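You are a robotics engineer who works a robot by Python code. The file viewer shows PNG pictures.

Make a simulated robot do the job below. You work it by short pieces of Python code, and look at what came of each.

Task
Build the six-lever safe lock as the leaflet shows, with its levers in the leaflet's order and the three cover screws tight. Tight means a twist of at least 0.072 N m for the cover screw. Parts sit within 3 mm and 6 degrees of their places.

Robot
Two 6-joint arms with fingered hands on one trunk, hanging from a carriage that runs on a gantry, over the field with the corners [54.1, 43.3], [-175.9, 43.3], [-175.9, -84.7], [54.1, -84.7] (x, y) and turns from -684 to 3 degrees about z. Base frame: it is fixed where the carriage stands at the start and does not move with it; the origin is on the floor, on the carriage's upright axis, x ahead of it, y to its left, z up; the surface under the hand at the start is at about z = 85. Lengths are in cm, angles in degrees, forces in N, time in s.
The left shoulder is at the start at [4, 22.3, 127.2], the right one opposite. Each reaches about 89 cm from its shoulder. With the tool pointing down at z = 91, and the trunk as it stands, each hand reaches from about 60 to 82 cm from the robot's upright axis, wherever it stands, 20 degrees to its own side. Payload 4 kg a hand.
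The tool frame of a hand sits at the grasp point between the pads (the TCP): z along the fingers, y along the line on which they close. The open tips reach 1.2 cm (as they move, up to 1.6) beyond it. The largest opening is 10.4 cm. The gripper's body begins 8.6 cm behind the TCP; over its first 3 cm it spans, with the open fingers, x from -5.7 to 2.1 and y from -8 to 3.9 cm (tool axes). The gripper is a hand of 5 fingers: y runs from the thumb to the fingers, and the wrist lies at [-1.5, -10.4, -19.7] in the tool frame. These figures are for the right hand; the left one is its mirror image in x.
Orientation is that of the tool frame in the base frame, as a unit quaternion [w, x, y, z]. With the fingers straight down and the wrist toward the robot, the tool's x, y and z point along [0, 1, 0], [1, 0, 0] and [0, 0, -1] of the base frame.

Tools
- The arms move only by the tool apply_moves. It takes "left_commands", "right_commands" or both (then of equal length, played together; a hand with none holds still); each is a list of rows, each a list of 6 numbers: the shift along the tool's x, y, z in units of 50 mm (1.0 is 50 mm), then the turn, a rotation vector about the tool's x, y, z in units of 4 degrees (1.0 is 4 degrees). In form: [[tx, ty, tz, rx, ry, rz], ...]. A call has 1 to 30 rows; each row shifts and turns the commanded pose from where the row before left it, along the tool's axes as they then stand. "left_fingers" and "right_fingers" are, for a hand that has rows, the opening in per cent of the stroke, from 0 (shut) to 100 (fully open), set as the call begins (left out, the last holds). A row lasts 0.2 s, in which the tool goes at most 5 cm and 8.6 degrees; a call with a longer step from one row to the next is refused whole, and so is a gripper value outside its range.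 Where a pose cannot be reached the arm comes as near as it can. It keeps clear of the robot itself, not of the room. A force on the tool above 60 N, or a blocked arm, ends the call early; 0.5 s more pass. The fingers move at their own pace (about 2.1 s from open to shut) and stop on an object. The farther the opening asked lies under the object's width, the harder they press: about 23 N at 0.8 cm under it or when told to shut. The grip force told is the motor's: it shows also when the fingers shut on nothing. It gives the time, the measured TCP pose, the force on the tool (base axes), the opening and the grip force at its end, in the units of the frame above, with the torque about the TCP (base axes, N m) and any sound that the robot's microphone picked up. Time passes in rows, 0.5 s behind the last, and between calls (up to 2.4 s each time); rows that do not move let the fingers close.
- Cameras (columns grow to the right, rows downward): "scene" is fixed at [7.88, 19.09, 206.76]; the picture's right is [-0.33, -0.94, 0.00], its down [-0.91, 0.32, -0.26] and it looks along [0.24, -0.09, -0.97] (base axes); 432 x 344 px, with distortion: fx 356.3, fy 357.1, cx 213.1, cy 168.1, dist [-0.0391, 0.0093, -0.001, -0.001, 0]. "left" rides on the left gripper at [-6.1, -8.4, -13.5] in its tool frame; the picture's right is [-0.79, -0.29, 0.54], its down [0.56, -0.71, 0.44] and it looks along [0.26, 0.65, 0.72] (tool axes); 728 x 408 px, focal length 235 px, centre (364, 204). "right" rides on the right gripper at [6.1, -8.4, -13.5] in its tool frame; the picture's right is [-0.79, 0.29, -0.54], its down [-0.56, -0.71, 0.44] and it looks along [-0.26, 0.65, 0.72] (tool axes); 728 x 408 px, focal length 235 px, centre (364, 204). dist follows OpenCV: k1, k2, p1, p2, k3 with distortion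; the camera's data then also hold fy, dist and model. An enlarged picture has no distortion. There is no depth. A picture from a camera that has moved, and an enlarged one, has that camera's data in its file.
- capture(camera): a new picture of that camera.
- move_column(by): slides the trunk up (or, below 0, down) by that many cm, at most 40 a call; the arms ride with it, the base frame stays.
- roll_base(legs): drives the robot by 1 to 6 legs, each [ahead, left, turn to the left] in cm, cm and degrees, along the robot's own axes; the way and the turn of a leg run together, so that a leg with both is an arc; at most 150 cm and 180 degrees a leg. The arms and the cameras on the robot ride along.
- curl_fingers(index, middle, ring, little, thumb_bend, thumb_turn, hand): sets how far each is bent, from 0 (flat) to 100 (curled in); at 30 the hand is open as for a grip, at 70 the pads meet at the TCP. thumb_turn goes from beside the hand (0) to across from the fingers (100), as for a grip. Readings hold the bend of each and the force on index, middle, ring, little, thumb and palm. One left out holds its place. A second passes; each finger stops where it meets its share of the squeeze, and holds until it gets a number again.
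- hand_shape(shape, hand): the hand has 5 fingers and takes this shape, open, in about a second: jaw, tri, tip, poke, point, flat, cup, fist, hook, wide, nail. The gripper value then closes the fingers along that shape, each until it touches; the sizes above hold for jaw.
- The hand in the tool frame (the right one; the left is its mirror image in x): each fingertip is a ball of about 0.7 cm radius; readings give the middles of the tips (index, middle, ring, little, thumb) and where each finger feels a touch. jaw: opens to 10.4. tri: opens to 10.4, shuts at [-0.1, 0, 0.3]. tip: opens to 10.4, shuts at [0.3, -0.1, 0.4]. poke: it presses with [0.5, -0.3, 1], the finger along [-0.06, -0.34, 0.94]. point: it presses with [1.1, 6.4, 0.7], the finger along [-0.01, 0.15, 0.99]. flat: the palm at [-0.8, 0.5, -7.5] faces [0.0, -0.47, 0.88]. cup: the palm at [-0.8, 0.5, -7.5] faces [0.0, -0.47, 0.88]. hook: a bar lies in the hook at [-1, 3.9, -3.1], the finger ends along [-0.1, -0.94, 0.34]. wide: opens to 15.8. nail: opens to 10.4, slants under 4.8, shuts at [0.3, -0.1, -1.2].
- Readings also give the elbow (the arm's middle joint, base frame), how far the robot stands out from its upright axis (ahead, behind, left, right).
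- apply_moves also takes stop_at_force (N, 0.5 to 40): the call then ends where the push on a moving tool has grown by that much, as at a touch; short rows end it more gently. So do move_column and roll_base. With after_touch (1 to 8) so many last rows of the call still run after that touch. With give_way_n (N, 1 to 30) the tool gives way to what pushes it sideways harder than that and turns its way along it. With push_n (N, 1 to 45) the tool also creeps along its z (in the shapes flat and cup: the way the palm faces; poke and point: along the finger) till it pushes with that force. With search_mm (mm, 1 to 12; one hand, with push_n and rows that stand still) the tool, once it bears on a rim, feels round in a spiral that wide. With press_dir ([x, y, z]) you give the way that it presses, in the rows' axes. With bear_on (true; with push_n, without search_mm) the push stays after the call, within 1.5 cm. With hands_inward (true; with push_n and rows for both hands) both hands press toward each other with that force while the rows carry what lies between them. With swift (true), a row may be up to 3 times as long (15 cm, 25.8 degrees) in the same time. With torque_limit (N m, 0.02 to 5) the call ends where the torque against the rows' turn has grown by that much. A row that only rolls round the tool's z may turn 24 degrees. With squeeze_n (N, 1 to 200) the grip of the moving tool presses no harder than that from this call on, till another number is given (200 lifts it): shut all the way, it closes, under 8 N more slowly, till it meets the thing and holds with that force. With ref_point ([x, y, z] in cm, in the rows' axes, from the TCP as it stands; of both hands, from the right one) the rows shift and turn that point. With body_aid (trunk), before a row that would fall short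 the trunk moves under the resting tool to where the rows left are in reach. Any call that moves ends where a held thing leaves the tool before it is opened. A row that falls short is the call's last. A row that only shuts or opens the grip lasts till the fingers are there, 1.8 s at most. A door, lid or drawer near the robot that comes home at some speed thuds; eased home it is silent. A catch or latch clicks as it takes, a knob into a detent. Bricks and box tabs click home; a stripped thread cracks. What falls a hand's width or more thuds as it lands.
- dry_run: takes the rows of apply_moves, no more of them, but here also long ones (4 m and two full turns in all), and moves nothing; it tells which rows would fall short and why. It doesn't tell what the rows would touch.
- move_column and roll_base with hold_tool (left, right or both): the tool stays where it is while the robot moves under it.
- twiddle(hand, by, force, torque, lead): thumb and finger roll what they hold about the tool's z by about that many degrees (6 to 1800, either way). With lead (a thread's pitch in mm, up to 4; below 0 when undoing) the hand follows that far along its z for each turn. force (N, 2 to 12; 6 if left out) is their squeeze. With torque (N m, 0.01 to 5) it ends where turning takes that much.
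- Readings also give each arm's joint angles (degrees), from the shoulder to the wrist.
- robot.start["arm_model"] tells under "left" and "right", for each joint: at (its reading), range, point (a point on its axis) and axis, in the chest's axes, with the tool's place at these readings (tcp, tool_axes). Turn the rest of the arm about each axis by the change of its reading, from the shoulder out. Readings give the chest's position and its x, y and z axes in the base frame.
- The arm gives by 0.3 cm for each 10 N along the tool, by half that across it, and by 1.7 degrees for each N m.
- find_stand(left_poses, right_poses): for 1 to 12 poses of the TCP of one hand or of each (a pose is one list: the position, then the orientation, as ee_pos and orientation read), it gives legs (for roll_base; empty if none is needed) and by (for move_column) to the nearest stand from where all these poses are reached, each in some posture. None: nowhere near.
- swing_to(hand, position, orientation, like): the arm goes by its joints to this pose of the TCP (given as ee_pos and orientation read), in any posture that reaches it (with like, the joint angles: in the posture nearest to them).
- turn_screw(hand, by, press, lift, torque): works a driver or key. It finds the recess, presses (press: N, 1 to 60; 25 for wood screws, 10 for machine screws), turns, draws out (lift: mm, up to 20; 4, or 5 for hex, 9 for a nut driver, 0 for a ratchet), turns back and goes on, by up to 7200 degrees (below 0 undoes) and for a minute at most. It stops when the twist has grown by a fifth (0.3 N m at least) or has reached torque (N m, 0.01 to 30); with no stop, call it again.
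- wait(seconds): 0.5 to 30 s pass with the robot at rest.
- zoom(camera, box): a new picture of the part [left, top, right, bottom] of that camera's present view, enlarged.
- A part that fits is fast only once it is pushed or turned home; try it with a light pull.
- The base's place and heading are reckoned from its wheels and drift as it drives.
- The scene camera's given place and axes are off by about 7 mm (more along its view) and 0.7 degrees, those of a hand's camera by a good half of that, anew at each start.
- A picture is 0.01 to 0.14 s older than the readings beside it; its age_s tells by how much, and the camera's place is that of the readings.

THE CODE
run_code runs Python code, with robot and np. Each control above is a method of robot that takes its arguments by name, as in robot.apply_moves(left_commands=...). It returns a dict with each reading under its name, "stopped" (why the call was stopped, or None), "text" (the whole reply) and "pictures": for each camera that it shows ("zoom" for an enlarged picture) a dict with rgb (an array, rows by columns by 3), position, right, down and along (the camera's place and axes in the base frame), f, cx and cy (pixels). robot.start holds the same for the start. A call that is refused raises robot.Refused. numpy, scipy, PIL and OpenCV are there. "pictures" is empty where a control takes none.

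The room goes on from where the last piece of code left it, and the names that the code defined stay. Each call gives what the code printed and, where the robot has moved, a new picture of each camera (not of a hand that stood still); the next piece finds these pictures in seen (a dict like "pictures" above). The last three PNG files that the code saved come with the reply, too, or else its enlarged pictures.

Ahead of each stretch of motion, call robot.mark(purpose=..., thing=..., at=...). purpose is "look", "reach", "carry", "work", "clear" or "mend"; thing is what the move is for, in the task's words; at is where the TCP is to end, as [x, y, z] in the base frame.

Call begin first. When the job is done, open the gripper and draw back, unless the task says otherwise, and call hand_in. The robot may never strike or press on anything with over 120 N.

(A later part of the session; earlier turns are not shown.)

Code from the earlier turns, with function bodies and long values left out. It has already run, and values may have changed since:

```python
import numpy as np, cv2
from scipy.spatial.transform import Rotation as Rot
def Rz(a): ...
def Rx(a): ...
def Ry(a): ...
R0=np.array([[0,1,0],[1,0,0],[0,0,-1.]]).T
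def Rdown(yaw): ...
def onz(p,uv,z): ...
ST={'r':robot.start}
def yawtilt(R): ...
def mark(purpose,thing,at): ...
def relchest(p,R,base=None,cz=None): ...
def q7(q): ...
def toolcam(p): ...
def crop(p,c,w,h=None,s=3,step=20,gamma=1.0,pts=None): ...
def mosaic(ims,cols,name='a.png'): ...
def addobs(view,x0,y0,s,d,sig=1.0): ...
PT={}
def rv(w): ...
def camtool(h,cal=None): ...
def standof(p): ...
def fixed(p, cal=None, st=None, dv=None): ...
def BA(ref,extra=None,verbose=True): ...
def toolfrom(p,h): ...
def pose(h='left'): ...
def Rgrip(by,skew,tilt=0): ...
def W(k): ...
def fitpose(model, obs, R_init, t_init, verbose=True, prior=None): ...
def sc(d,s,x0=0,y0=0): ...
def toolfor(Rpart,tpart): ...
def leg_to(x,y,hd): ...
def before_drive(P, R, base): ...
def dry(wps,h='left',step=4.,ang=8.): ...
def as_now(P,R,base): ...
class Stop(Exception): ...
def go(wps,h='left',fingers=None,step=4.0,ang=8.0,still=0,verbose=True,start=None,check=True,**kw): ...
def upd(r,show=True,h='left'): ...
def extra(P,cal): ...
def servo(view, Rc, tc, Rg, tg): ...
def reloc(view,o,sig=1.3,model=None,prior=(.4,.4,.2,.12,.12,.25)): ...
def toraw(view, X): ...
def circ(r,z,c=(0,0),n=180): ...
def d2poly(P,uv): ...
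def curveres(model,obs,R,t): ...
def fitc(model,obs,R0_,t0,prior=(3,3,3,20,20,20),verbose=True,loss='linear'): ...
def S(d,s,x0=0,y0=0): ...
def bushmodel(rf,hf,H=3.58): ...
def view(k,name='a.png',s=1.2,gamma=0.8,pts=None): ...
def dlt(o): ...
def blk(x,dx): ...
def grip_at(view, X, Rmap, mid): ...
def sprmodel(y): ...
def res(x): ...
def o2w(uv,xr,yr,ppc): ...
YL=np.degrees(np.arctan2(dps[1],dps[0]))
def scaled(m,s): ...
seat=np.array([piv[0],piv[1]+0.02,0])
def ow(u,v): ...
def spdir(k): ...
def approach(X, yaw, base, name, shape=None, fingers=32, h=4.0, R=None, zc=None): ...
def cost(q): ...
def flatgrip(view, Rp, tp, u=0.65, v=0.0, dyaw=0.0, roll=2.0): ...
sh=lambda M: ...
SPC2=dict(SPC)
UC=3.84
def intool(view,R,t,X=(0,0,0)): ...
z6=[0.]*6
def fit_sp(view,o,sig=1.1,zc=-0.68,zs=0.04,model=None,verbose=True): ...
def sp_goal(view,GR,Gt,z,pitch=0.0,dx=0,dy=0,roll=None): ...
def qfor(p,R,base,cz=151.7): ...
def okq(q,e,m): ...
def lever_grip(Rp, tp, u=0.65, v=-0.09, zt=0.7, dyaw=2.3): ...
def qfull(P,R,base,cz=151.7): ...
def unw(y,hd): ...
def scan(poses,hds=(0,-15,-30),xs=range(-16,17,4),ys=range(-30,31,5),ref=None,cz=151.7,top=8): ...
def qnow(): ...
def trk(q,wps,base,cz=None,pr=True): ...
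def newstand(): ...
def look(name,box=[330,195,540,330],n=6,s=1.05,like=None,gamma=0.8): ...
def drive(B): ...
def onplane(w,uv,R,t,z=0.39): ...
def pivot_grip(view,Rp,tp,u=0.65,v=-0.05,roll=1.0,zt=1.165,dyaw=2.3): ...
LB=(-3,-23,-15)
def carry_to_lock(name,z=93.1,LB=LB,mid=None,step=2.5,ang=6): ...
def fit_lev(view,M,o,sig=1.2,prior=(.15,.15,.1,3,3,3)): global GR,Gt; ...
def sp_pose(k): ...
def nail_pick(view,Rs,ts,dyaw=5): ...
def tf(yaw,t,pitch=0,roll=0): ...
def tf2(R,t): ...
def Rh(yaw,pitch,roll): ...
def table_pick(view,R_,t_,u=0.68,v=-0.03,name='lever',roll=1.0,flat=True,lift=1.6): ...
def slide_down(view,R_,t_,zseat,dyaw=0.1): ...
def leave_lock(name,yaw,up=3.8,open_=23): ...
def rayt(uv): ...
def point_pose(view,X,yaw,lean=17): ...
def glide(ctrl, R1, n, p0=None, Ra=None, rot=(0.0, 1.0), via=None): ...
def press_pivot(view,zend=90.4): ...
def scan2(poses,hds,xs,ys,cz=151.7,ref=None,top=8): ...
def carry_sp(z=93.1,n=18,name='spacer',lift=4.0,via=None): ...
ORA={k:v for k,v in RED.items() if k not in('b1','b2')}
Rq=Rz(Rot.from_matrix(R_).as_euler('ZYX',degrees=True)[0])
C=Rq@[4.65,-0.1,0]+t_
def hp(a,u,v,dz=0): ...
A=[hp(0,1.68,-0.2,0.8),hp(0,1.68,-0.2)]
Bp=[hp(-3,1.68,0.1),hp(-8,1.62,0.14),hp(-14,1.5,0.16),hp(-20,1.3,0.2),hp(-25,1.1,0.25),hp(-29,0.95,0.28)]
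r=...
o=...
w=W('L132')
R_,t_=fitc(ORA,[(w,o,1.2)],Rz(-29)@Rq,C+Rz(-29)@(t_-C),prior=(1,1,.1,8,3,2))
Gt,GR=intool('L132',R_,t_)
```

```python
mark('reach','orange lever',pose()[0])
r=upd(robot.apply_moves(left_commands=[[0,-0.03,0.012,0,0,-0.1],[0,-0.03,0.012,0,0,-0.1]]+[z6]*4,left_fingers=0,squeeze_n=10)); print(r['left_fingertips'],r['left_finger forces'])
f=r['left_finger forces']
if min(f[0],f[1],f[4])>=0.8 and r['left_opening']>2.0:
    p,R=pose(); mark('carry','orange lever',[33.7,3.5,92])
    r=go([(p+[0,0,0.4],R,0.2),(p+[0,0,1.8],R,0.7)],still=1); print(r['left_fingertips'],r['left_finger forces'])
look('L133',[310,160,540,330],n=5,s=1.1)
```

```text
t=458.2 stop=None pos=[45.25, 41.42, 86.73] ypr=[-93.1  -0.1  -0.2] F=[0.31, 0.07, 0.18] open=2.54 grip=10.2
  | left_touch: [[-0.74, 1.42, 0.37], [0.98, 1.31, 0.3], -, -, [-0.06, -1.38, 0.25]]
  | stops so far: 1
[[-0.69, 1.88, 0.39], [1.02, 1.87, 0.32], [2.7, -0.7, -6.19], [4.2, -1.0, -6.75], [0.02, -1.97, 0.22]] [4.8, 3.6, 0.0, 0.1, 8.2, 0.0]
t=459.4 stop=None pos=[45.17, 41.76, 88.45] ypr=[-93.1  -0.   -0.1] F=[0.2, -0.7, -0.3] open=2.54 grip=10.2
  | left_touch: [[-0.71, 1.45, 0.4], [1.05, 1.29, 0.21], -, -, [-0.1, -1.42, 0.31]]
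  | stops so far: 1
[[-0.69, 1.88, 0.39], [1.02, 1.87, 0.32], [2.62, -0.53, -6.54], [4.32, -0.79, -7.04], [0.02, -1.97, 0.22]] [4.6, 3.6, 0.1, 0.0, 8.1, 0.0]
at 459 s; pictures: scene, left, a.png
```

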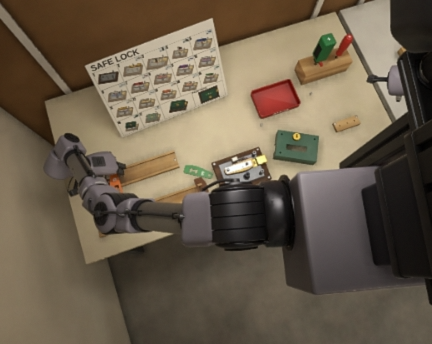

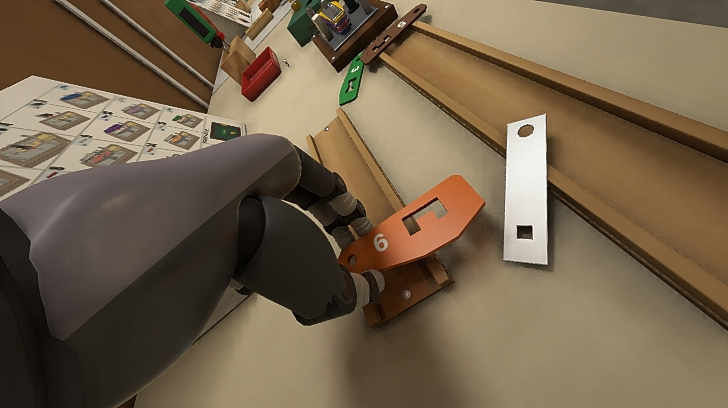

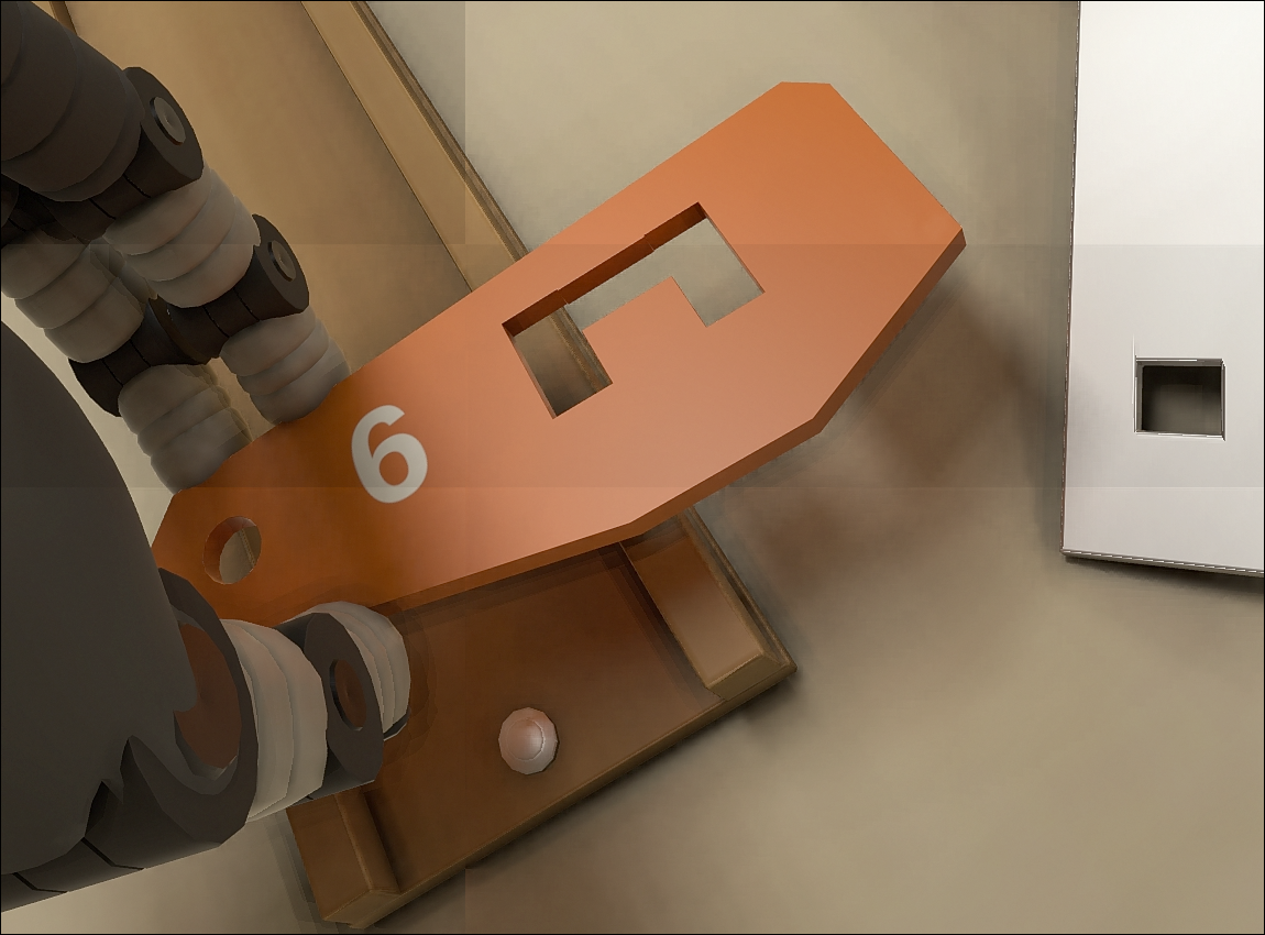

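```python
o=S({'c':(232,550),'p4':(175,495),'t1':(782,81),'t2':(829,84),'t3':(962,229),'g2':(698,202),'g1':(764,292),'g4':(501,324),'g3':(553,418),'b2':(814,418),'b1':(630,521)},1.1)
R_,t_=fit_lev('L133',ORA,o)
Rt=Rz(YL)@Ry(-1.5)@GR.T; Pt=np.array([seat[0],seat[1],93.1])-Rt@Gt
Pb,Rb=before_drive(Pt,Rt,LB); p,R=pose(); b=ST['r']['robot x, y, heading']; print(Pt,yawtilt(Rt),Pb)
for via,rot in (([43,28,94.5],(0,0.95)),([47,28,94.5],(0,0.95)),([47,28,94.5],(0.15,1)),([41,35,94.5],(0,0.9))):
    wps=glide([p+[0,-1,4.0],via,Pb],Rb,24,rot=rot); trk(qnow(),wps,b)
    q=qnow(); qs=[]
    for w_ in wps: q=trk(q,[w_],b,pr=False); qs.append(q)
    print(np.abs(np.diff(qs,axis=0)).max(0).round(0),np.array(qs)[:,4].round(0))
```

```text
t [45.952 41.716 88.204] ypr [178.109   3.469   0.225] rms 1.14 max 2.3 sd [0.   0.02 0.03 0.44 0.22 0.13]
in tool [0.8  0.08 0.18] [-88.6   3.5   0.3]
[33.615  3.357 93.349] [-1.32   0.19  -5.007] [39.947 18.619 93.349]
q [-37.  19. 118.   2. -45.  31.] margin 22 J2min 19 err 0.00 ymax 52 maxstep 22
[ 5.  5.  6. 21.  8. 22.] [-83. -81. -79. -76. -71. -66. -60. -53. -46. -38. -30. -22. -18. -18. -21. -24. -29. -33. -36. -39. -42. -44. -45. -45.]
q [-37.  19. 118.   2. -45.  31.] margin 26 J2min 19 err 0.00 ymax 52 maxstep 18
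[ 4.  5.  6. 18.  7. 18.] [-83. -81. -79. -76. -72. -67. -61. -55. -48. -40. -33. -26. -22. -22. -24. -27. -31. -34. -38. -40. -42. -44. -45. -45.]
q [-37.  19. 118.   2. -45.  31.] margin 26 J2min 19 err 0.00 ymax 52 maxstep 18
[ 4.  5.  6. 16.  8. 18.] [-84. -84. -83. -83. -80. -77. -73. -68. -62. -55. -47. -40. -32. -27. -25. -26. -29. -32. -35. -38. -41. -43. -44. -45.]
q [-37.  19. 118.   2. -45.  31.] margin 16 J2min 19 err 0.00 ymax 52 maxstep 35
[ 5.  6.  6. 35.  9. 33.] [-83. -81. -79. -75. -71. -65. -59. -52. -44. -36. -27. -18. -10. -10. -13. -17. -22. -28. -33. -37. -41. -43. -44. -45.]
at 459 s; pictures: none, as the robot has not moved
```

```python
wps=glide([p+[0,-1,4.0],[47,28,94.5],Pb+[0,0,0.1]],Rb,26,rot=(0.12,1)); mark('carry','orange lever',Pt)
r=go(wps,ang=8.5); print(r['left_finger forces'])
if r['stopped'] or r['left_finger forces'][4]<2: raise Stop('check')
r=drive(LB); print(r['left_fingertips'],r['left_finger forces'])
look('L134',[320,150,560,385],n=5,s=1.0)
```

```text
t=465.0 stop=None pos=[40.09, 18.45, 93.62] ypr=[-1.5  0.3 -5. ] F=[0.9, -0.6, 0.1] open=2.44 grip=10.3
  | left_touch: [[-0.81, 1.41, 0.41], [0.92, 1.2, 0.26], -, -, [-0.21, -1.43, 0.35]]
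  | stops so far: 1
[5.1, 2.9, 0.1, 0.0, 8.0, 0.0]
t=466.7 stop=None pos=[33.73, 3.0, 93.63] ypr=[-1.5  0.3 -5. ] F=[0.2, 0.4, -0.3] open=2.41 grip=10.1
  | left_touch: [[-0.77, 1.34, 0.37], [0.99, 1.21, 0.23], -, -, [-0.03, -1.32, 0.25]]
  | stops so far: 1
base [-3.09, -22.94, -14.9]
[[-0.72, 1.73, 0.39], [1.09, 1.76, 0.29], [2.72, -0.42, -6.61], [4.32, -0.72, -7.06], [0.11, -1.91, 0.24]] [4.5, 3.0, 0.1, 0.0, 7.6, 0.0]
at 467 s; pictures: scene, right, left, a.png
```

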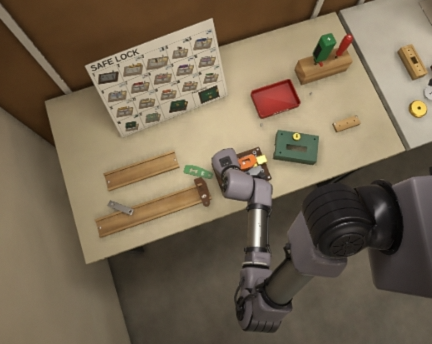

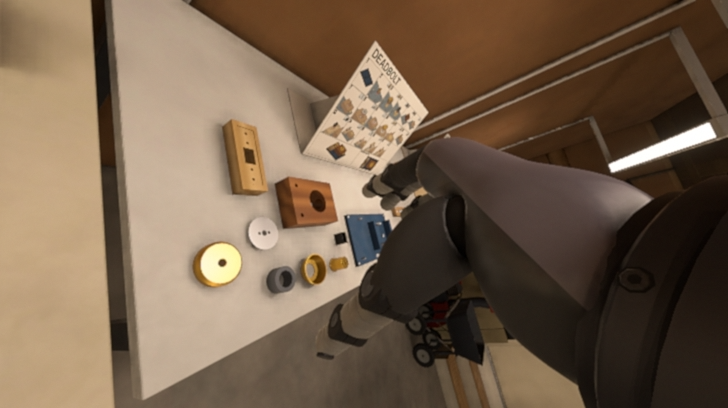

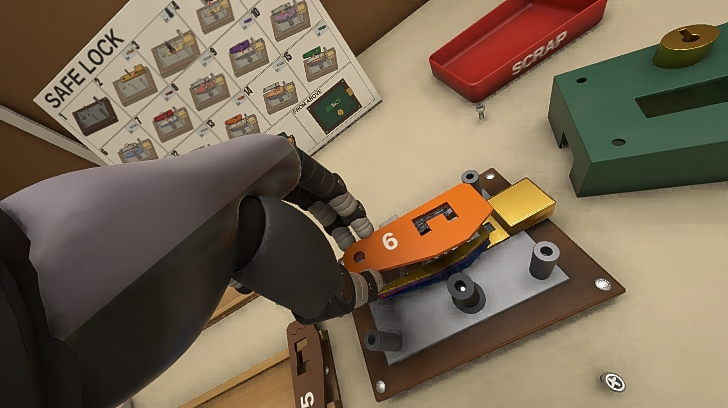

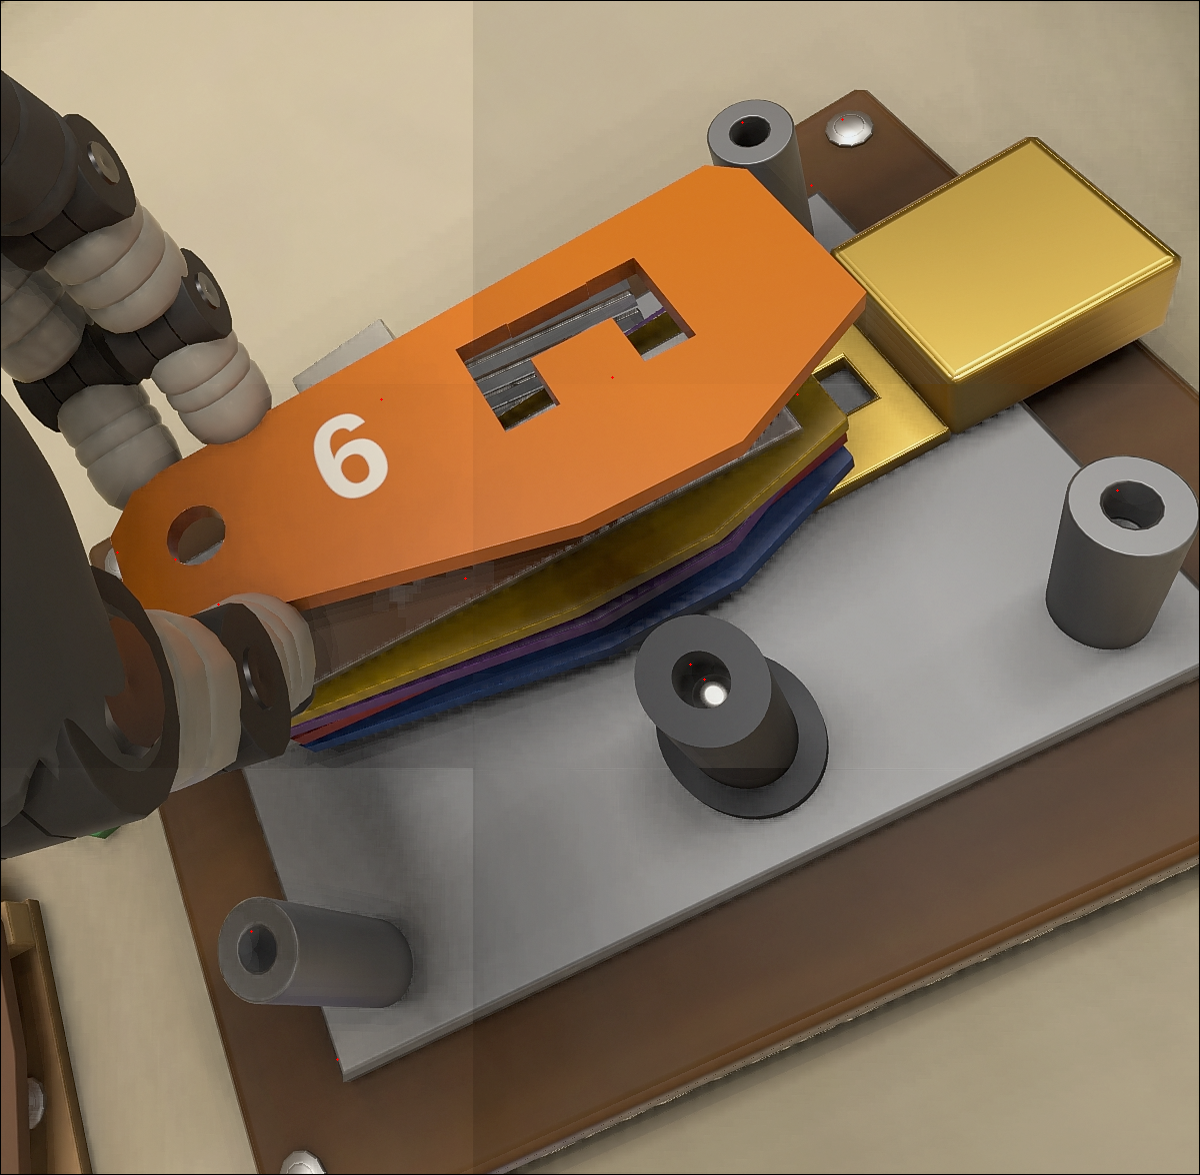

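```python
reloc('L134',S({'bushtop':(703,681),'PL':(257,949),'PN':(1132,504),'PF':(750,131),'cNL':(344,1075),'cFR':(818,194),'wFR':(849,129)},1.0))
o=S({'c':(196,535),'p4':(131,492),'p3':(110,538),'t1':(702,165),'t2':(748,169),'t3':(866,293),'g2':(636,258),'g1':(695,335),'g4':(456,349),'g3':(505,431),'b2':(742,444),'b1':(578,521)},1.0)
R_,t_=fit_lev('L134',ORA,o,prior=(.4,.3,.3,5,8,15))
Pn,Rn=servo('L134',R_,t_,Rz(YL+0.1),np.r_[seat[:2],92.15]); print(Pn-pose()[0],yawtilt(Rn))
for X in ([-.3,1.2,0.195],[1.4,1.27,0.195],[0.6,-1.45,0.195]): print(intool('L134',R_,t_,X)[0].round(2))
```

```text
reloc L134 [ 0.21   0.003  0.021 -0.065 -0.033 -0.106] px [2.5 1.1 0.9 1.1 0.4 0.5 1.4]
t [33.952  3.405 93.487] ypr [-89.024   8.566  -0.695] rms 1.56 max 4.2 sd [0.02 0.01 0.03 0.23 0.45 0.13]
in tool [ 0.31 -0.05  0.15] [-87.4  13.4  -0.4]
[-0.254  0.763 -1.293] [ -2.279  -0.94  -13.345]
[ 0.61  1.14 -0.1 ]
[-1.03  1.29  0.3 ]
[-0.38 -1.47  0.09]
at 467 s; pictures: none, as the robot has not moved
```

```python
p,R=pose(); Pn,Rn=servo('L134',R_,t_,Rz(YL+0.1)@Ry(-0.8),np.r_[seat[:2],92.2])
r=go([(Pn+[0,0,0.55],Rn,0.35),(Pn,Rn,0.28)],ang=3,stop_at_force=2.5); print(r['left_fingertips'],r['left_finger forces'])
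look('L135',[320,130,560,385],n=5,s=1.0,like='L134')
```

```text
t=468.3 stop=None pos=[33.66, 3.73, 92.34] ypr=[ -2.2  -1.1 -14.3] F=[-0.1, -0.9, -1.7] open=2.39 grip=9.6
  | left_touch: [[-0.86, 1.42, 0.37], [0.89, 1.23, 0.37], -, -, [-0.03, -1.37, 0.27]]
  | stops so far: 1
[[-0.72, 1.73, 0.39], [1.09, 1.76, 0.29], [2.72, -0.42, -6.61], [4.32, -0.72, -7.06], [-0.02, -1.86, 0.18]] [5.0, 2.5, 0.0, 0.0, 7.7, 0.0]
at 468 s; pictures: scene, left, a.png
```

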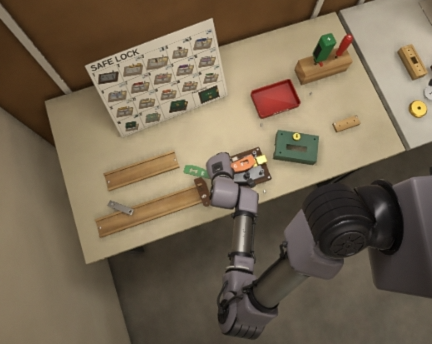

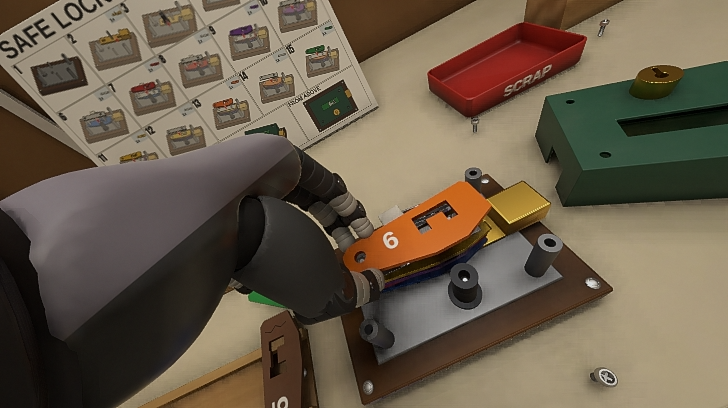

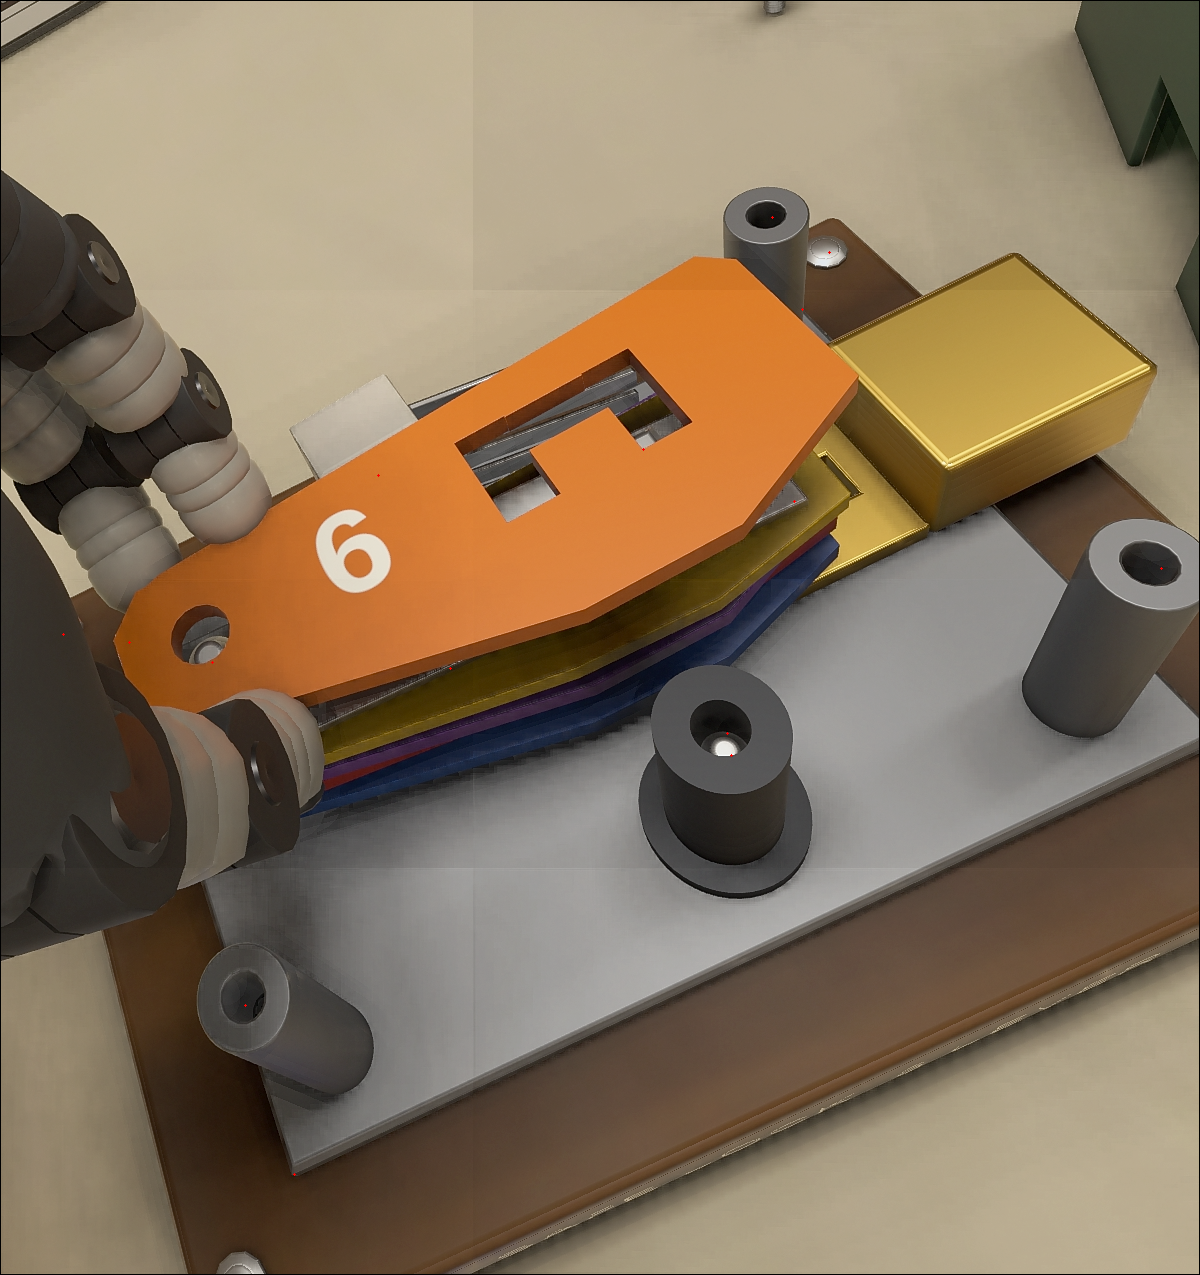

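```python
reloc('L135',S({'bushtop':(721,729),'PL':(243,996),'PN':(1150,563),'PF':(766,214),'cNL':(293,1170),'wFR':(826,252),'piv':(207,651)},1.0))
o=S({'c':(200,634),'p4':(135,591),'p3':(114,638),'t1':(695,256),'t2':(739,259),'t3':(857,378),'g2':(629,348),'g1':(692,423),'g4':(455,443),'g3':(507,522),'b2':(740,526),'b1':(583,609)},1.0)
R_,t_=fit_lev('L135',ORA,o,prior=(.4,.3,.3,5,8,15))
print('stump in lever',R_.T@(PT['stump']-t_),'piv',R_.T@(PT['piv']-t_))
Pn,Rn=servo('L135',R_,t_,Rz(YL+0.1),np.r_[seat[:2],92.15]); print(Pn-pose()[0],yawtilt(Rn))
```

```text
reloc L135 [ 0.099 -0.016  0.044 -0.088 -0.105 -0.095] px [2.6 1.6 1.8 1.2 3.5 1.6 6.2]
t [33.74   4.005 92.074] ypr [-88.174  -0.798   0.044] rms 1.21 max 3.4 sd [0.02 0.01 0.03 0.23 0.44 0.14]
in tool [ 0.26 -0.03  0.2 ] [-85.8  13.6  -0.1]
stump in lever [ 6.608 -0.238 -0.386] piv [-0.117 -0.029 -0.224]
[-0.038  0.128  0.073] [ -3.878  -1.013 -13.513]
at 468 s; pictures: none, as the robot has not moved
```

```python
Pn=Pn+[0.02,0.02,0]
r=go([(Pn,Rn,0.15),(Pn+[0,0,-0.9],Rn,0.2),(Pn+[0,0,-1.6],Rn,0.3)],ang=2,stop_at_force=2.5); print(r['left_fingertips'],r['left_finger forces'])
look('L136',[320,130,560,385],n=5,s=1.0,like='L135')
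```

```text
t=471.1 stop=stopped in row 10 (left hand): the force on the tool changed by as much as was asked; the commanded pose now lies on the row's line, as far along as the tool got pos=[33.66, 3.98, 91.11] ypr=[ -3.9  -0.8 -13.6] F=[-2.9, 0.0, 6.3] open=2.06 grip=9.9
  | left_touch: [[-0.97, 1.34, 0.87], [0.88, 1.12, 0.32], -, -, [-0.09, -1.29, 0.66]]
  | stops so far: 1
  | stopped in row 10 (left hand): the force on the tool changed by as much as was asked; the commanded pose now lies on the row's line, as far along as the tool got
[[-0.66, 1.31, 0.16], [1.02, 1.46, 0.24], [2.72, -0.42, -6.61], [4.32, -0.72, -7.06], [-0.01, -1.31, 0.08]] [2.4, 1.8, 0.0, 0.1, 11.9, 0.0]
at 471 s; pictures: scene, left, a.png
```

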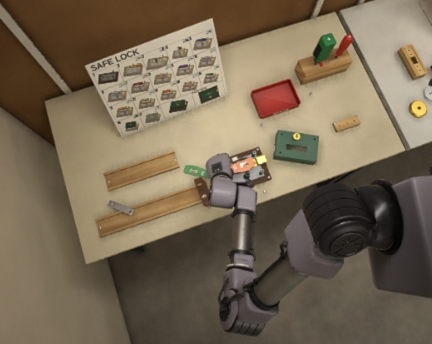

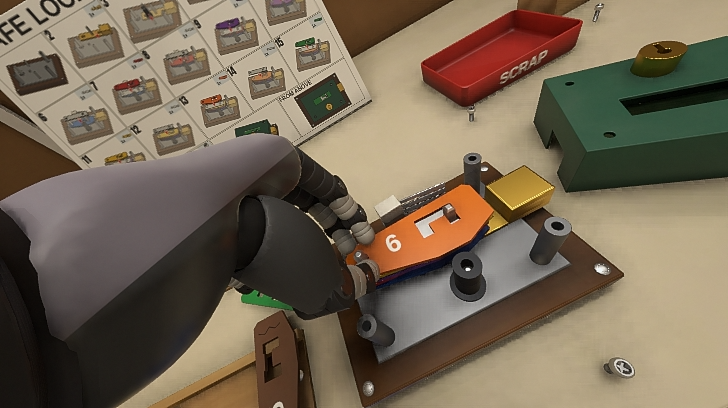

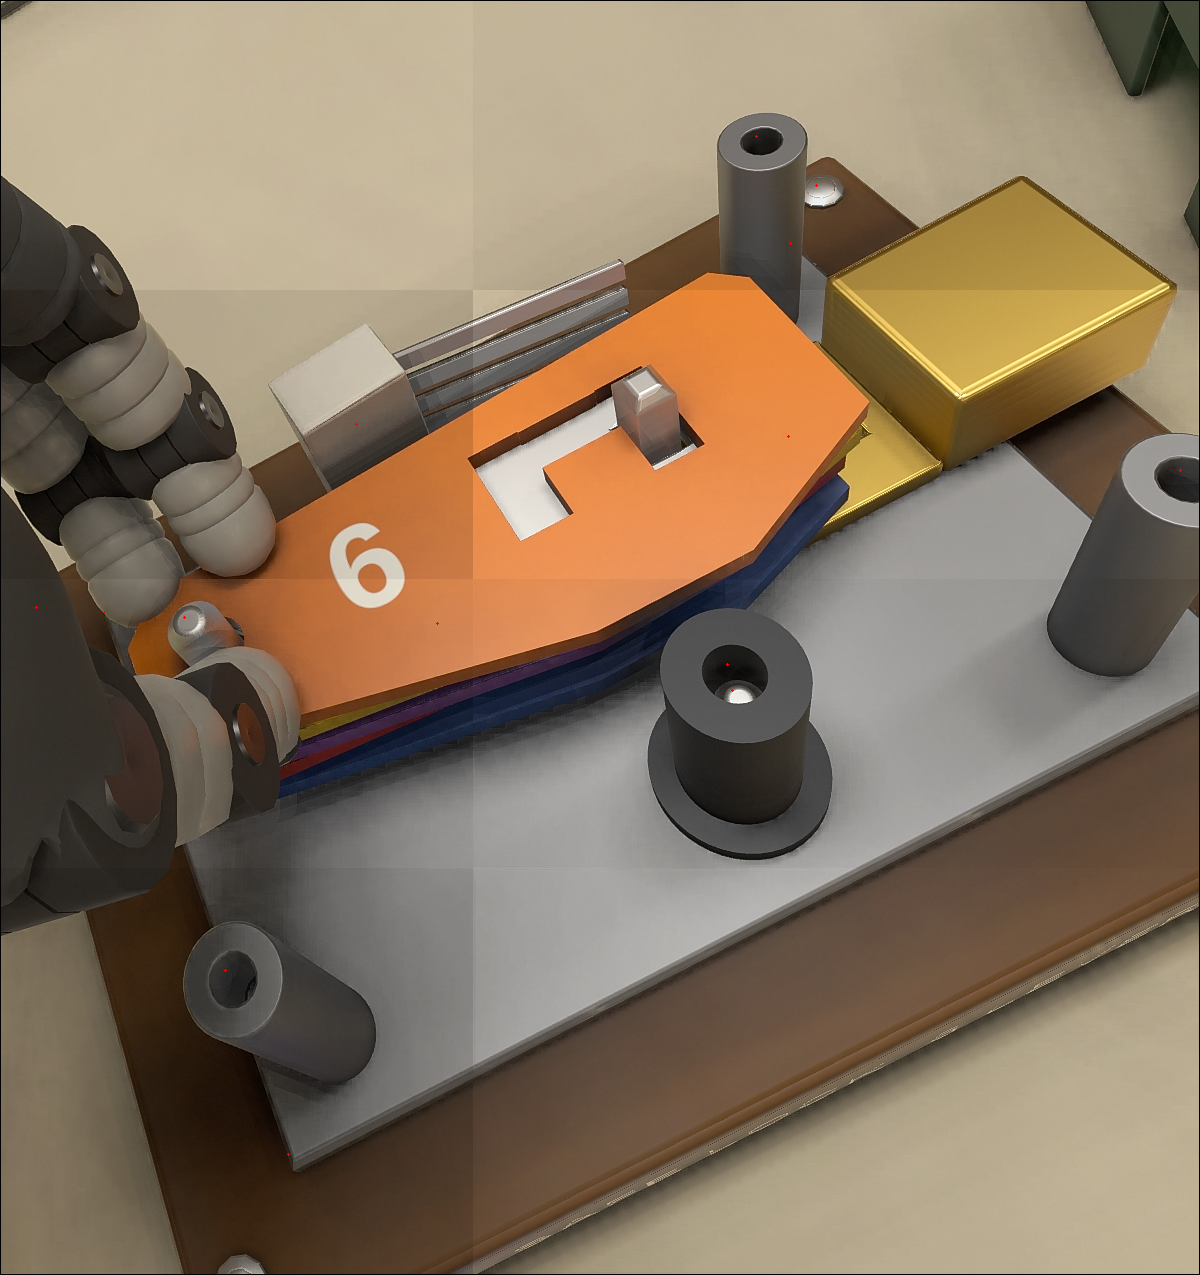

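```python
reloc('L136',S({'bushtop':(736,675),'PL':(233,980),'PN':(1185,479),'PF':(762,141),'cNL':(296,1165),'wFR':(822,191),'piv':(189,622),'stump':(643,381)},1.0))
o=S({'t1':(708,273),'t2':(750,277),'t3':(868,404),'g1':(704,444),'g4':(468,458),'g3':(520,540),'b2':(752,551),'b1':(598,632)},1.0)
w=W('L136'); R_,t_=fitc(ORA,[(w,o,1.2)],Rz(YL),np.r_[seat[:2],90.45],prior=(.1,.1,1,10,5,6))
```

```text
reloc L136 [ 0.203  0.013  0.097 -0.092 -0.069 -0.127] px [2.1 0.6 4.6 1.2 2.7 1.6 2.6 7.2]
t [33.782  4.07  90.608] ypr [-90.268   0.894   4.137] rms 0.88 max 2.0 sd [0.04 0.02 0.09 0.49 0.59 0.18]
at 471 s; pictures: none, as the robot has not moved
```

```python
p,R=pose(); mark('clear','orange lever',p+[0,1,3])
r=go([(p+[0,0,0.7],R,0.7),(p+[0,0.3,2.6],R@Ry(0),1.0)],fingers=20,ang=4); print(r['left_fingertips'],r['left_finger forces'])
look('L137',[320,150,560,400],n=5,s=1.0,like='L136')
```

```text
t=472.2 stop=None pos=[33.66, 4.07, 93.53] ypr=[ -3.7  -1.  -13.5] F=[0.3, -0.4, 1.1] open=1.93 grip=0.1
  | stops so far: 1
[[-0.73, 1.68, 0.3], [0.99, 1.83, 0.41], [2.6, -0.68, -5.45], [4.17, -0.94, -6.25], [0.04, -1.91, 0.3]] [0.0, 0.1, 0.0, 0.0, 0.0, 0.1]
at 472 s; pictures: scene, left, a.png
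```

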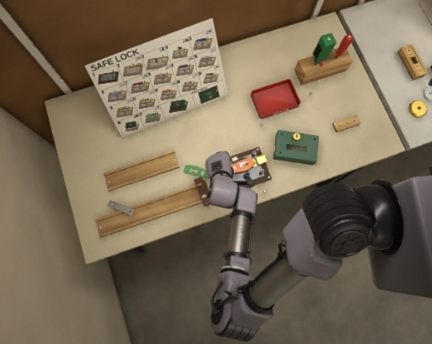

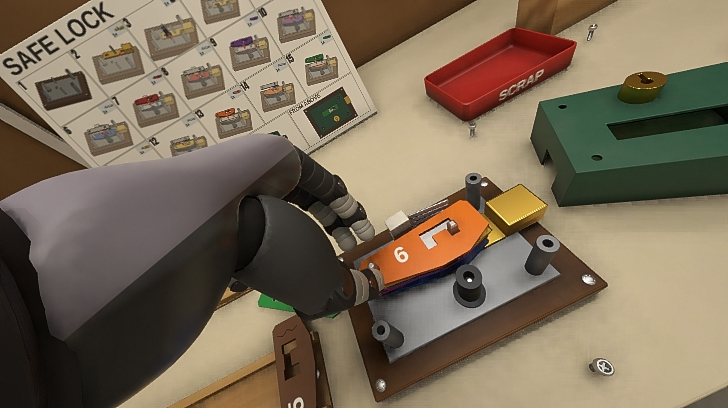

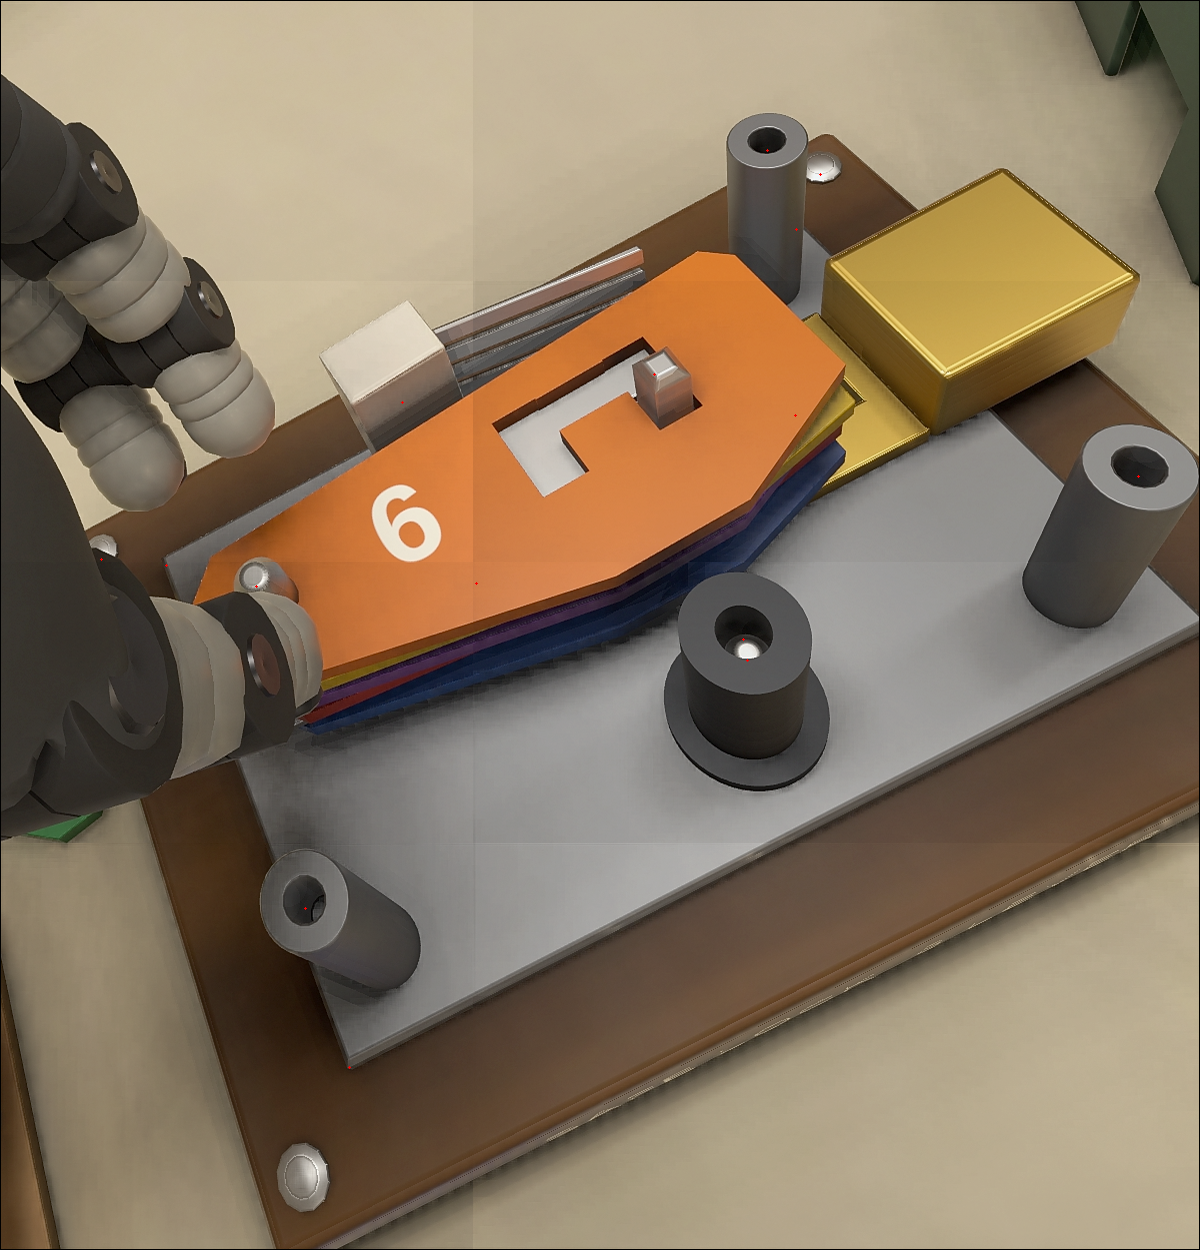

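```python
reloc('L137',S({'bushtop':(745,634),'PL':(305,901),'PN':(1140,466),'PF':(767,140),'cNL':(349,1062),'wFR':(821,167),'wNL':(303,1177),'cFL':(165,556),'piv':(254,576),'stump':(659,365)},1.0))
o=S({'t1':(696,251),'t2':(736,255),'t3':(845,369),'g2':(645,337),'g1':(702,405),'g4':(492,424),'g3':(544,497),'b2':(750,499),'b1':(615,578),'p4':(216,556)},1.0)
w=W('L137'); R_,t_=fitc(ORA,[(w,o,1.2)],Rz(YL),np.r_[seat[:2],90.45],prior=(.1,.1,1,10,5,6))
for k,uv,z in (('y t3',(853,403),90.27),('r t3',(842,428),89.12),('b t3',(844,449),88.55)): print(k,np.ravel(onz(w,uv,z)).round(2))
```

```text
reloc L137 [ 0.152  0.07  -0.037 -0.063  0.085 -0.08 ] px [2.8 1.  1.7 1.9 2.3 1.1 1.5 2.5 2.5 3.6]
t [33.797  4.108 90.363] ypr [-87.936   0.082   1.988] rms 1.23 max 3.2 sd [0.03 0.01 0.05 0.36 0.63 0.17]
y t3 [32.42 -4.98 90.27]
r t3 [32.61 -5.01 89.12]
b t3 [32.52 -5.01 88.55]
at 472 s; pictures: none, as the robot has not moved
```

```python
w=W('L128')
o=S({'a':(722,119),'e':(464,96),'b':(288,895),'d':(87,781),'c':(548,175),'q1':(310,688),'q2':(276,755),'q3':(202,714),'q4':(232,654)},1.0)
Rs3,ts3=fitc(SPC2,[(w,o,1.2)],Rz(49.3)@Ry(8),np.array([32.4,40.1,86.6]),prior=(1,1,.3,8,5,6))
for X in ([UC,0,0],[UC,1.1,0],[UC,-1.1,0],[8.55,1.1,0],[8.55,-1.1,0],[2.2,1.1,0],[0,-1.1,0],[UC,1.5,0],[UC,2.3,0]): print(X,(Rs3@X+ts3).round(2))
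print(onplane(w,np.array([(255,5),(385,240),(520,495),(790,985),(338,5),(430,150),(572,405),(795,785)]),np.eye(3),np.zeros(3),86.42))
print(robot.start['arm_model']['left'][0] if isinstance(robot.start['arm_model']['left'],list) else [ (k,v) for k,v in robot.start['arm_model']['left'].items()])
```

```text
t [31.784 39.875 86.808] ypr [49.328 11.081 11.47 ] rms 1.54 max 3.2 sd [0.01 0.01 0.02 0.76 0.63 0.15]
[3.84, 0, 0] [34.24 42.73 86.07]
[3.84, 1.1, 0] [33.45 43.47 86.28]
[3.84, -1.1, 0] [35.03 42.   85.86]
[8.55, 1.1, 0] [36.46 46.97 85.38]
[8.55, -1.1, 0] [38.04 45.5  84.95]
[2.2, 1.1, 0] [32.4  42.25 86.6 ]
[0, -1.1, 0] [32.57 39.14 86.59]
[3.84, 1.5, 0] [33.16 43.74 86.36]
[3.84, 2.3, 0] [32.59 44.27 86.52]
[[33.28 35.76 86.42]
 [33.23 39.85 86.42]
 [33.24 43.25 86.42]
 [33.19 47.94 86.42]
 [32.48 36.22 86.42]
 [32.42 38.79 86.42]
 [32.47 42.37 86.42]
 [32.46 46.33 86.42]]
[('at', [23.96, 71.11, 0.0, 124.12, -112.81, 89.43, -147.98]), ('range', [[-66.0, 170.0], [-23.0, 147.0], [0.0, 0.0], [2.0, 144.0], [-164.0, 164.0], [-115.0, 115.0], [-172.0, 172.0]]), ('point', [[4.0, 15.23, 0.0], [4.0, 22.3, 0.0], [5.36, 32.07, -3.05], [11.29, 54.86, -8.95], [19.92, 51.98, -4.04], [31.61, 35.53, 4.51], [34.92, 35.53, 0.12]]), ('axis', [[0.0, -1.0, 0.0], [0.9138, 0.0, 0.4061], [0.0, 0.0, 0.0], [0.3842, -0.3238, -0.8646], [-0.6828, 0.5307, -0.5021], [0.424, 0.8475, 0.3193], [-0.6018, 0.0001, 0.7987]]), ('slides', [False, False, False, False, False, False, False]), ('tcp', [42.05, 34.03, -15.22]), ('tool_axes', [[0.0006, 1.0, 0.0003], [1.0, -0.0006, 0.0], [0.0, 0.0003, -1.0]])]
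at 472 s; pictures: none, as the robot has not moved
```

```python
def bestq(P,R,hds,xs,ys,cz=147.3,ref=(-3,-23,-15),top=5,more=()):
    out=[]
    for hd in hds:
      for bx in xs:
        for by in ys:
            b=(bx,by,hd); mm=99; qs=[]; ym=0
            for P_,R_2 in [(P,R)]+list(more):
                pr,_=relchest(P_,R0,b,cz)
                if np.hypot(pr[0]-4,pr[1]-22.3)>62 or pr[1]<15: mm=-9; break
                q,e,m,Pw=qfull(P_,R_2,b,cz); qs.append(q.round(0).tolist()); mm=min(mm,m if e<0.05 else -9,(q[1]+5)*2); ym=max(ym,Pw[:,1].max())
                if mm<3: break
            if mm>=3 and ym<64: out.append((round(mm),b,round(ym),qs))
    out.sort(key=lambda o:-min(o[0],20)+0.15*np.hypot(o[1][0]-ref[0],o[1][1]-ref[1])+0.05*abs(o[1][2]-ref[2]))
    for o in out[:top]: print(o)
for yaw in (110,144):
    print(yaw); bestq(np.array([35.5,42.5,85.0]),Rdown(yaw),(0,-15),range(-12,13,4),range(-27,6,4))
print('rev'); bestq(np.array([35.5,42.5,85.0]),Rdown(-70),(-15,-45),range(-12,13,4),range(-27,16,4),more=[(np.array([35.5,44,85.0]),Rdown(-36))])
print('lock rev'); bestq(np.array([33.7,0.3,91]),Rdown(-175),(-60,-75,-90),range(-24,5,4),range(-20,30,4),ref=(-3,-8,-15))
```

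```text
110
(41, (-4, -23, -15), 35, [[1.0, 38.0, 43.0, 7.0, -64.0, 114.0]])
(49, (0, -23, -15), 35, [[-11.0, 40.0, 55.0, 11.0, -66.0, 119.0]])
(44, (-4, -19, -15), 35, [[-4.0, 37.0, 54.0, 6.0, -71.0, 118.0]])
(40, (0, -27, -15), 35, [[-5.0, 42.0, 42.0, 12.0, -59.0, 112.0]])
(43, (0, -19, -15), 35, [[-14.0, 38.0, 64.0, 9.0, -72.0, 123.0]])
144
(31, (0, -19, -15), 37, [[3.0, 38.0, 45.0, 17.0, -84.0, 138.0]])
(28, (-4, -15, -15), 37, [[10.0, 33.0, 42.0, 11.0, -87.0, 139.0]])
(25, (0, -15, -15), 37, [[-2.0, 36.0, 56.0, 17.0, -90.0, 143.0]])
(24, (8, -19, -15), 37, [[-19.0, 42.0, 67.0, 28.0, -85.0, 148.0]])
(22, (-4, -11, -15), 37, [[6.0, 31.0, 52.0, 11.0, -93.0, 143.0]])
rev
(26, (4, -15, -15), 53, [[-4.0, 52.0, 28.0, 109.0, -75.0, -129.0], [-27.0, 57.0, 49.0, 137.0, -46.0, -105.0]])
(24, (-4, -11, -15), 53, [[10.0, 48.0, 26.0, 96.0, -75.0, -122.0], [-18.0, 54.0, 55.0, 117.0, -43.0, -88.0]])
(37, (0, -11, -15), 53, [[-10.0, 52.0, 46.0, 109.0, -67.0, -116.0], [-28.0, 56.0, 60.0, 127.0, -38.0, -93.0]])
(26, (4, -11, -15), 53, [[-22.0, 55.0, 54.0, 117.0, -62.0, -117.0], [-36.0, 58.0, 63.0, 138.0, -35.0, -100.0]])
(41, (-4, -7, -15), 53, [[-8.0, 50.0, 53.0, 102.0, -65.0, -106.0], [-25.0, 54.0, 68.0, 111.0, -34.0, -78.0]])
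lock rev
(23, (-4, -8, -60), 24, [[-43.0, 50.0, 116.0, 77.0, -73.0, -108.0]])
(20, (0, -8, -60), 25, [[-46.0, 44.0, 121.0, 70.0, -75.0, -105.0]])
(29, (-4, -4, -60), 26, [[-35.0, 43.0, 115.0, 72.0, -82.0, -105.0]])
(24, (0, -4, -60), 26, [[-38.0, 36.0, 120.0, 66.0, -85.0, -103.0]])
(33, (-8, -4, -60), 25, [[-31.0, 47.0, 110.0, 77.0, -82.0, -108.0]])
at 472 s; pictures: none, as the robot has not moved
```

```python
b=ST['r']['robot x, y, heading']
for cz in (147.3,143):
  for P,R in ((np.array([36.6,44.9,84.7]),Rdown(122)),(np.array([36.6,44.9,84.7]),Rdown(112)),(np.array([38,43,84.7]),Rdown(110)),(np.array([34.9,41.9,85.3]),Rz(15)@Ry(10.8)@Rz(95)@R0),(np.array([34.9,41.9,85.3]),Rz(15)@Ry(5)@Rz(95)@R0),(np.array([34.9,41.9,85.3]),Rz(10)@Ry(5)@Rz(95)@R0),(np.array([33.8,0.2,90.6]),Rdown(9)@Ry(0))):
    for bb in (b,(-2,-20.5,-15)):
        q,e,m,Pw=qfull(P,R,bb,cz); print(cz,bb,P,q.round(0),round(e,2),round(m))
```

```text
147.3 [-3.11, -22.99, -14.9] [36.6 44.9 84.7] [ 23.  37.   9.   2. -55. 113.] 1.56 7
147.3 (-2, -20.5, -15) [36.6 44.9 84.7] [  7.  38.  35.   8. -68. 119.] 0.0 33
147.3 [-3.11, -22.99, -14.9] [36.6 44.9 84.7] [ 11.  38.  26.   4. -56. 110.] 0.0 24
147.3 (-2, -20.5, -15) [36.6 44.9 84.7] [ -0.  38.  44.   7. -65. 115.] 0.0 42
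147.3 [-3.11, -22.99, -14.9] [38.  43.  84.7] [  9.  37.  32.   3. -60. 111.] 0.0 30
147.3 (-2, -20.5, -15) [38.  43.  84.7] [ -0.  37.  47.   5. -67. 115.] 0.0 45
147.3 [-3.11, -22.99, -14.9] [34.9 41.9 85.3] [  9.  37.  33.   5. -70. 103.] 0.0 31
147.3 (-2, -20.5, -15) [34.9 41.9 85.3] [  0.  37.  48.   8. -77. 108.] 0.0 38
147.3 [-3.11, -22.99, -14.9] [34.9 41.9 85.3] [  0.  38.  45.   8. -69. 110.] 0.0 43
147.3 (-2, -20.5, -15) [34.9 41.9 85.3] [ -6.  38.  55.   9. -74. 115.] 0.0 41
147.3 [-3.11, -22.99, -14.9] [34.9 41.9 85.3] [ -3.  39.  48.   8. -67. 108.] 0.0 46
147.3 (-2, -20.5, -15) [34.9 41.9 85.3] [ -9.  38.  58.   8. -72. 112.] 0.0 43
147.3 [-3.11, -22.99, -14.9] [33.8  0.2 90.6] [-31.   2. 111. -18. -48.  33.] 0.0 25
147.3 (-2, -20.5, -15) [33.8  0.2 90.6] [-31.  -4. 112. -22. -47.  31.] 0.0 19
143 [-3.11, -22.99, -14.9] [36.6 44.9 84.7] [  4.  43.  42.  13. -73. 117.] 0.0 40
143 (-2, -20.5, -15) [36.6 44.9 84.7] [ -4.  43.  55.  16. -79. 123.] 0.0 36
143 [-3.11, -22.99, -14.9] [36.6 44.9 84.7] [ -3.  44.  50.  13. -70. 114.] 0.0 45
143 (-2, -20.5, -15) [36.6 44.9 84.7] [-10.  44.  60.  15. -74. 119.] 0.0 41
143 [-3.11, -22.99, -14.9] [38.  43.  84.7] [ -2.  42.  53.  11. -72. 113.] 0.0 43
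143 (-2, -20.5, -15) [38.  43.  84.7] [ -8.  42.  62.  12. -76. 118.] 0.0 39
143 [-3.11, -22.99, -14.9] [34.9 41.9 85.3] [ -2.  43.  53.  13. -81. 106.] 0.0 34
143 (-2, -20.5, -15) [34.9 41.9 85.3] [ -8.  43.  63.  15. -85. 111.] 0.0 30
143 [-3.11, -22.99, -14.9] [34.9 41.9 85.3] [ -9.  44.  61.  15. -78. 114.] 0.0 37
143 (-2, -20.5, -15) [34.9 41.9 85.3] [-14.  44.  69.  16. -82. 118.] 0.0 33
143 [-3.11, -22.99, -14.9] [34.9 41.9 85.3] [-11.  45.  63.  15. -76. 112.] 0.0 39
143 (-2, -20.5, -15) [34.9 41.9 85.3] [-16.  44.  71.  15. -79. 116.] 0.0 36
143 [-3.11, -22.99, -14.9] [33.8  0.2 90.6] [-32.   2. 120. -16. -56.  31.] 0.0 24
143 (-2, -20.5, -15) [33.8  0.2 90.6] [-32.  -5. 121. -20. -55.  26.] 0.0 18
at 472 s; pictures: none, as the robot has not moved
```

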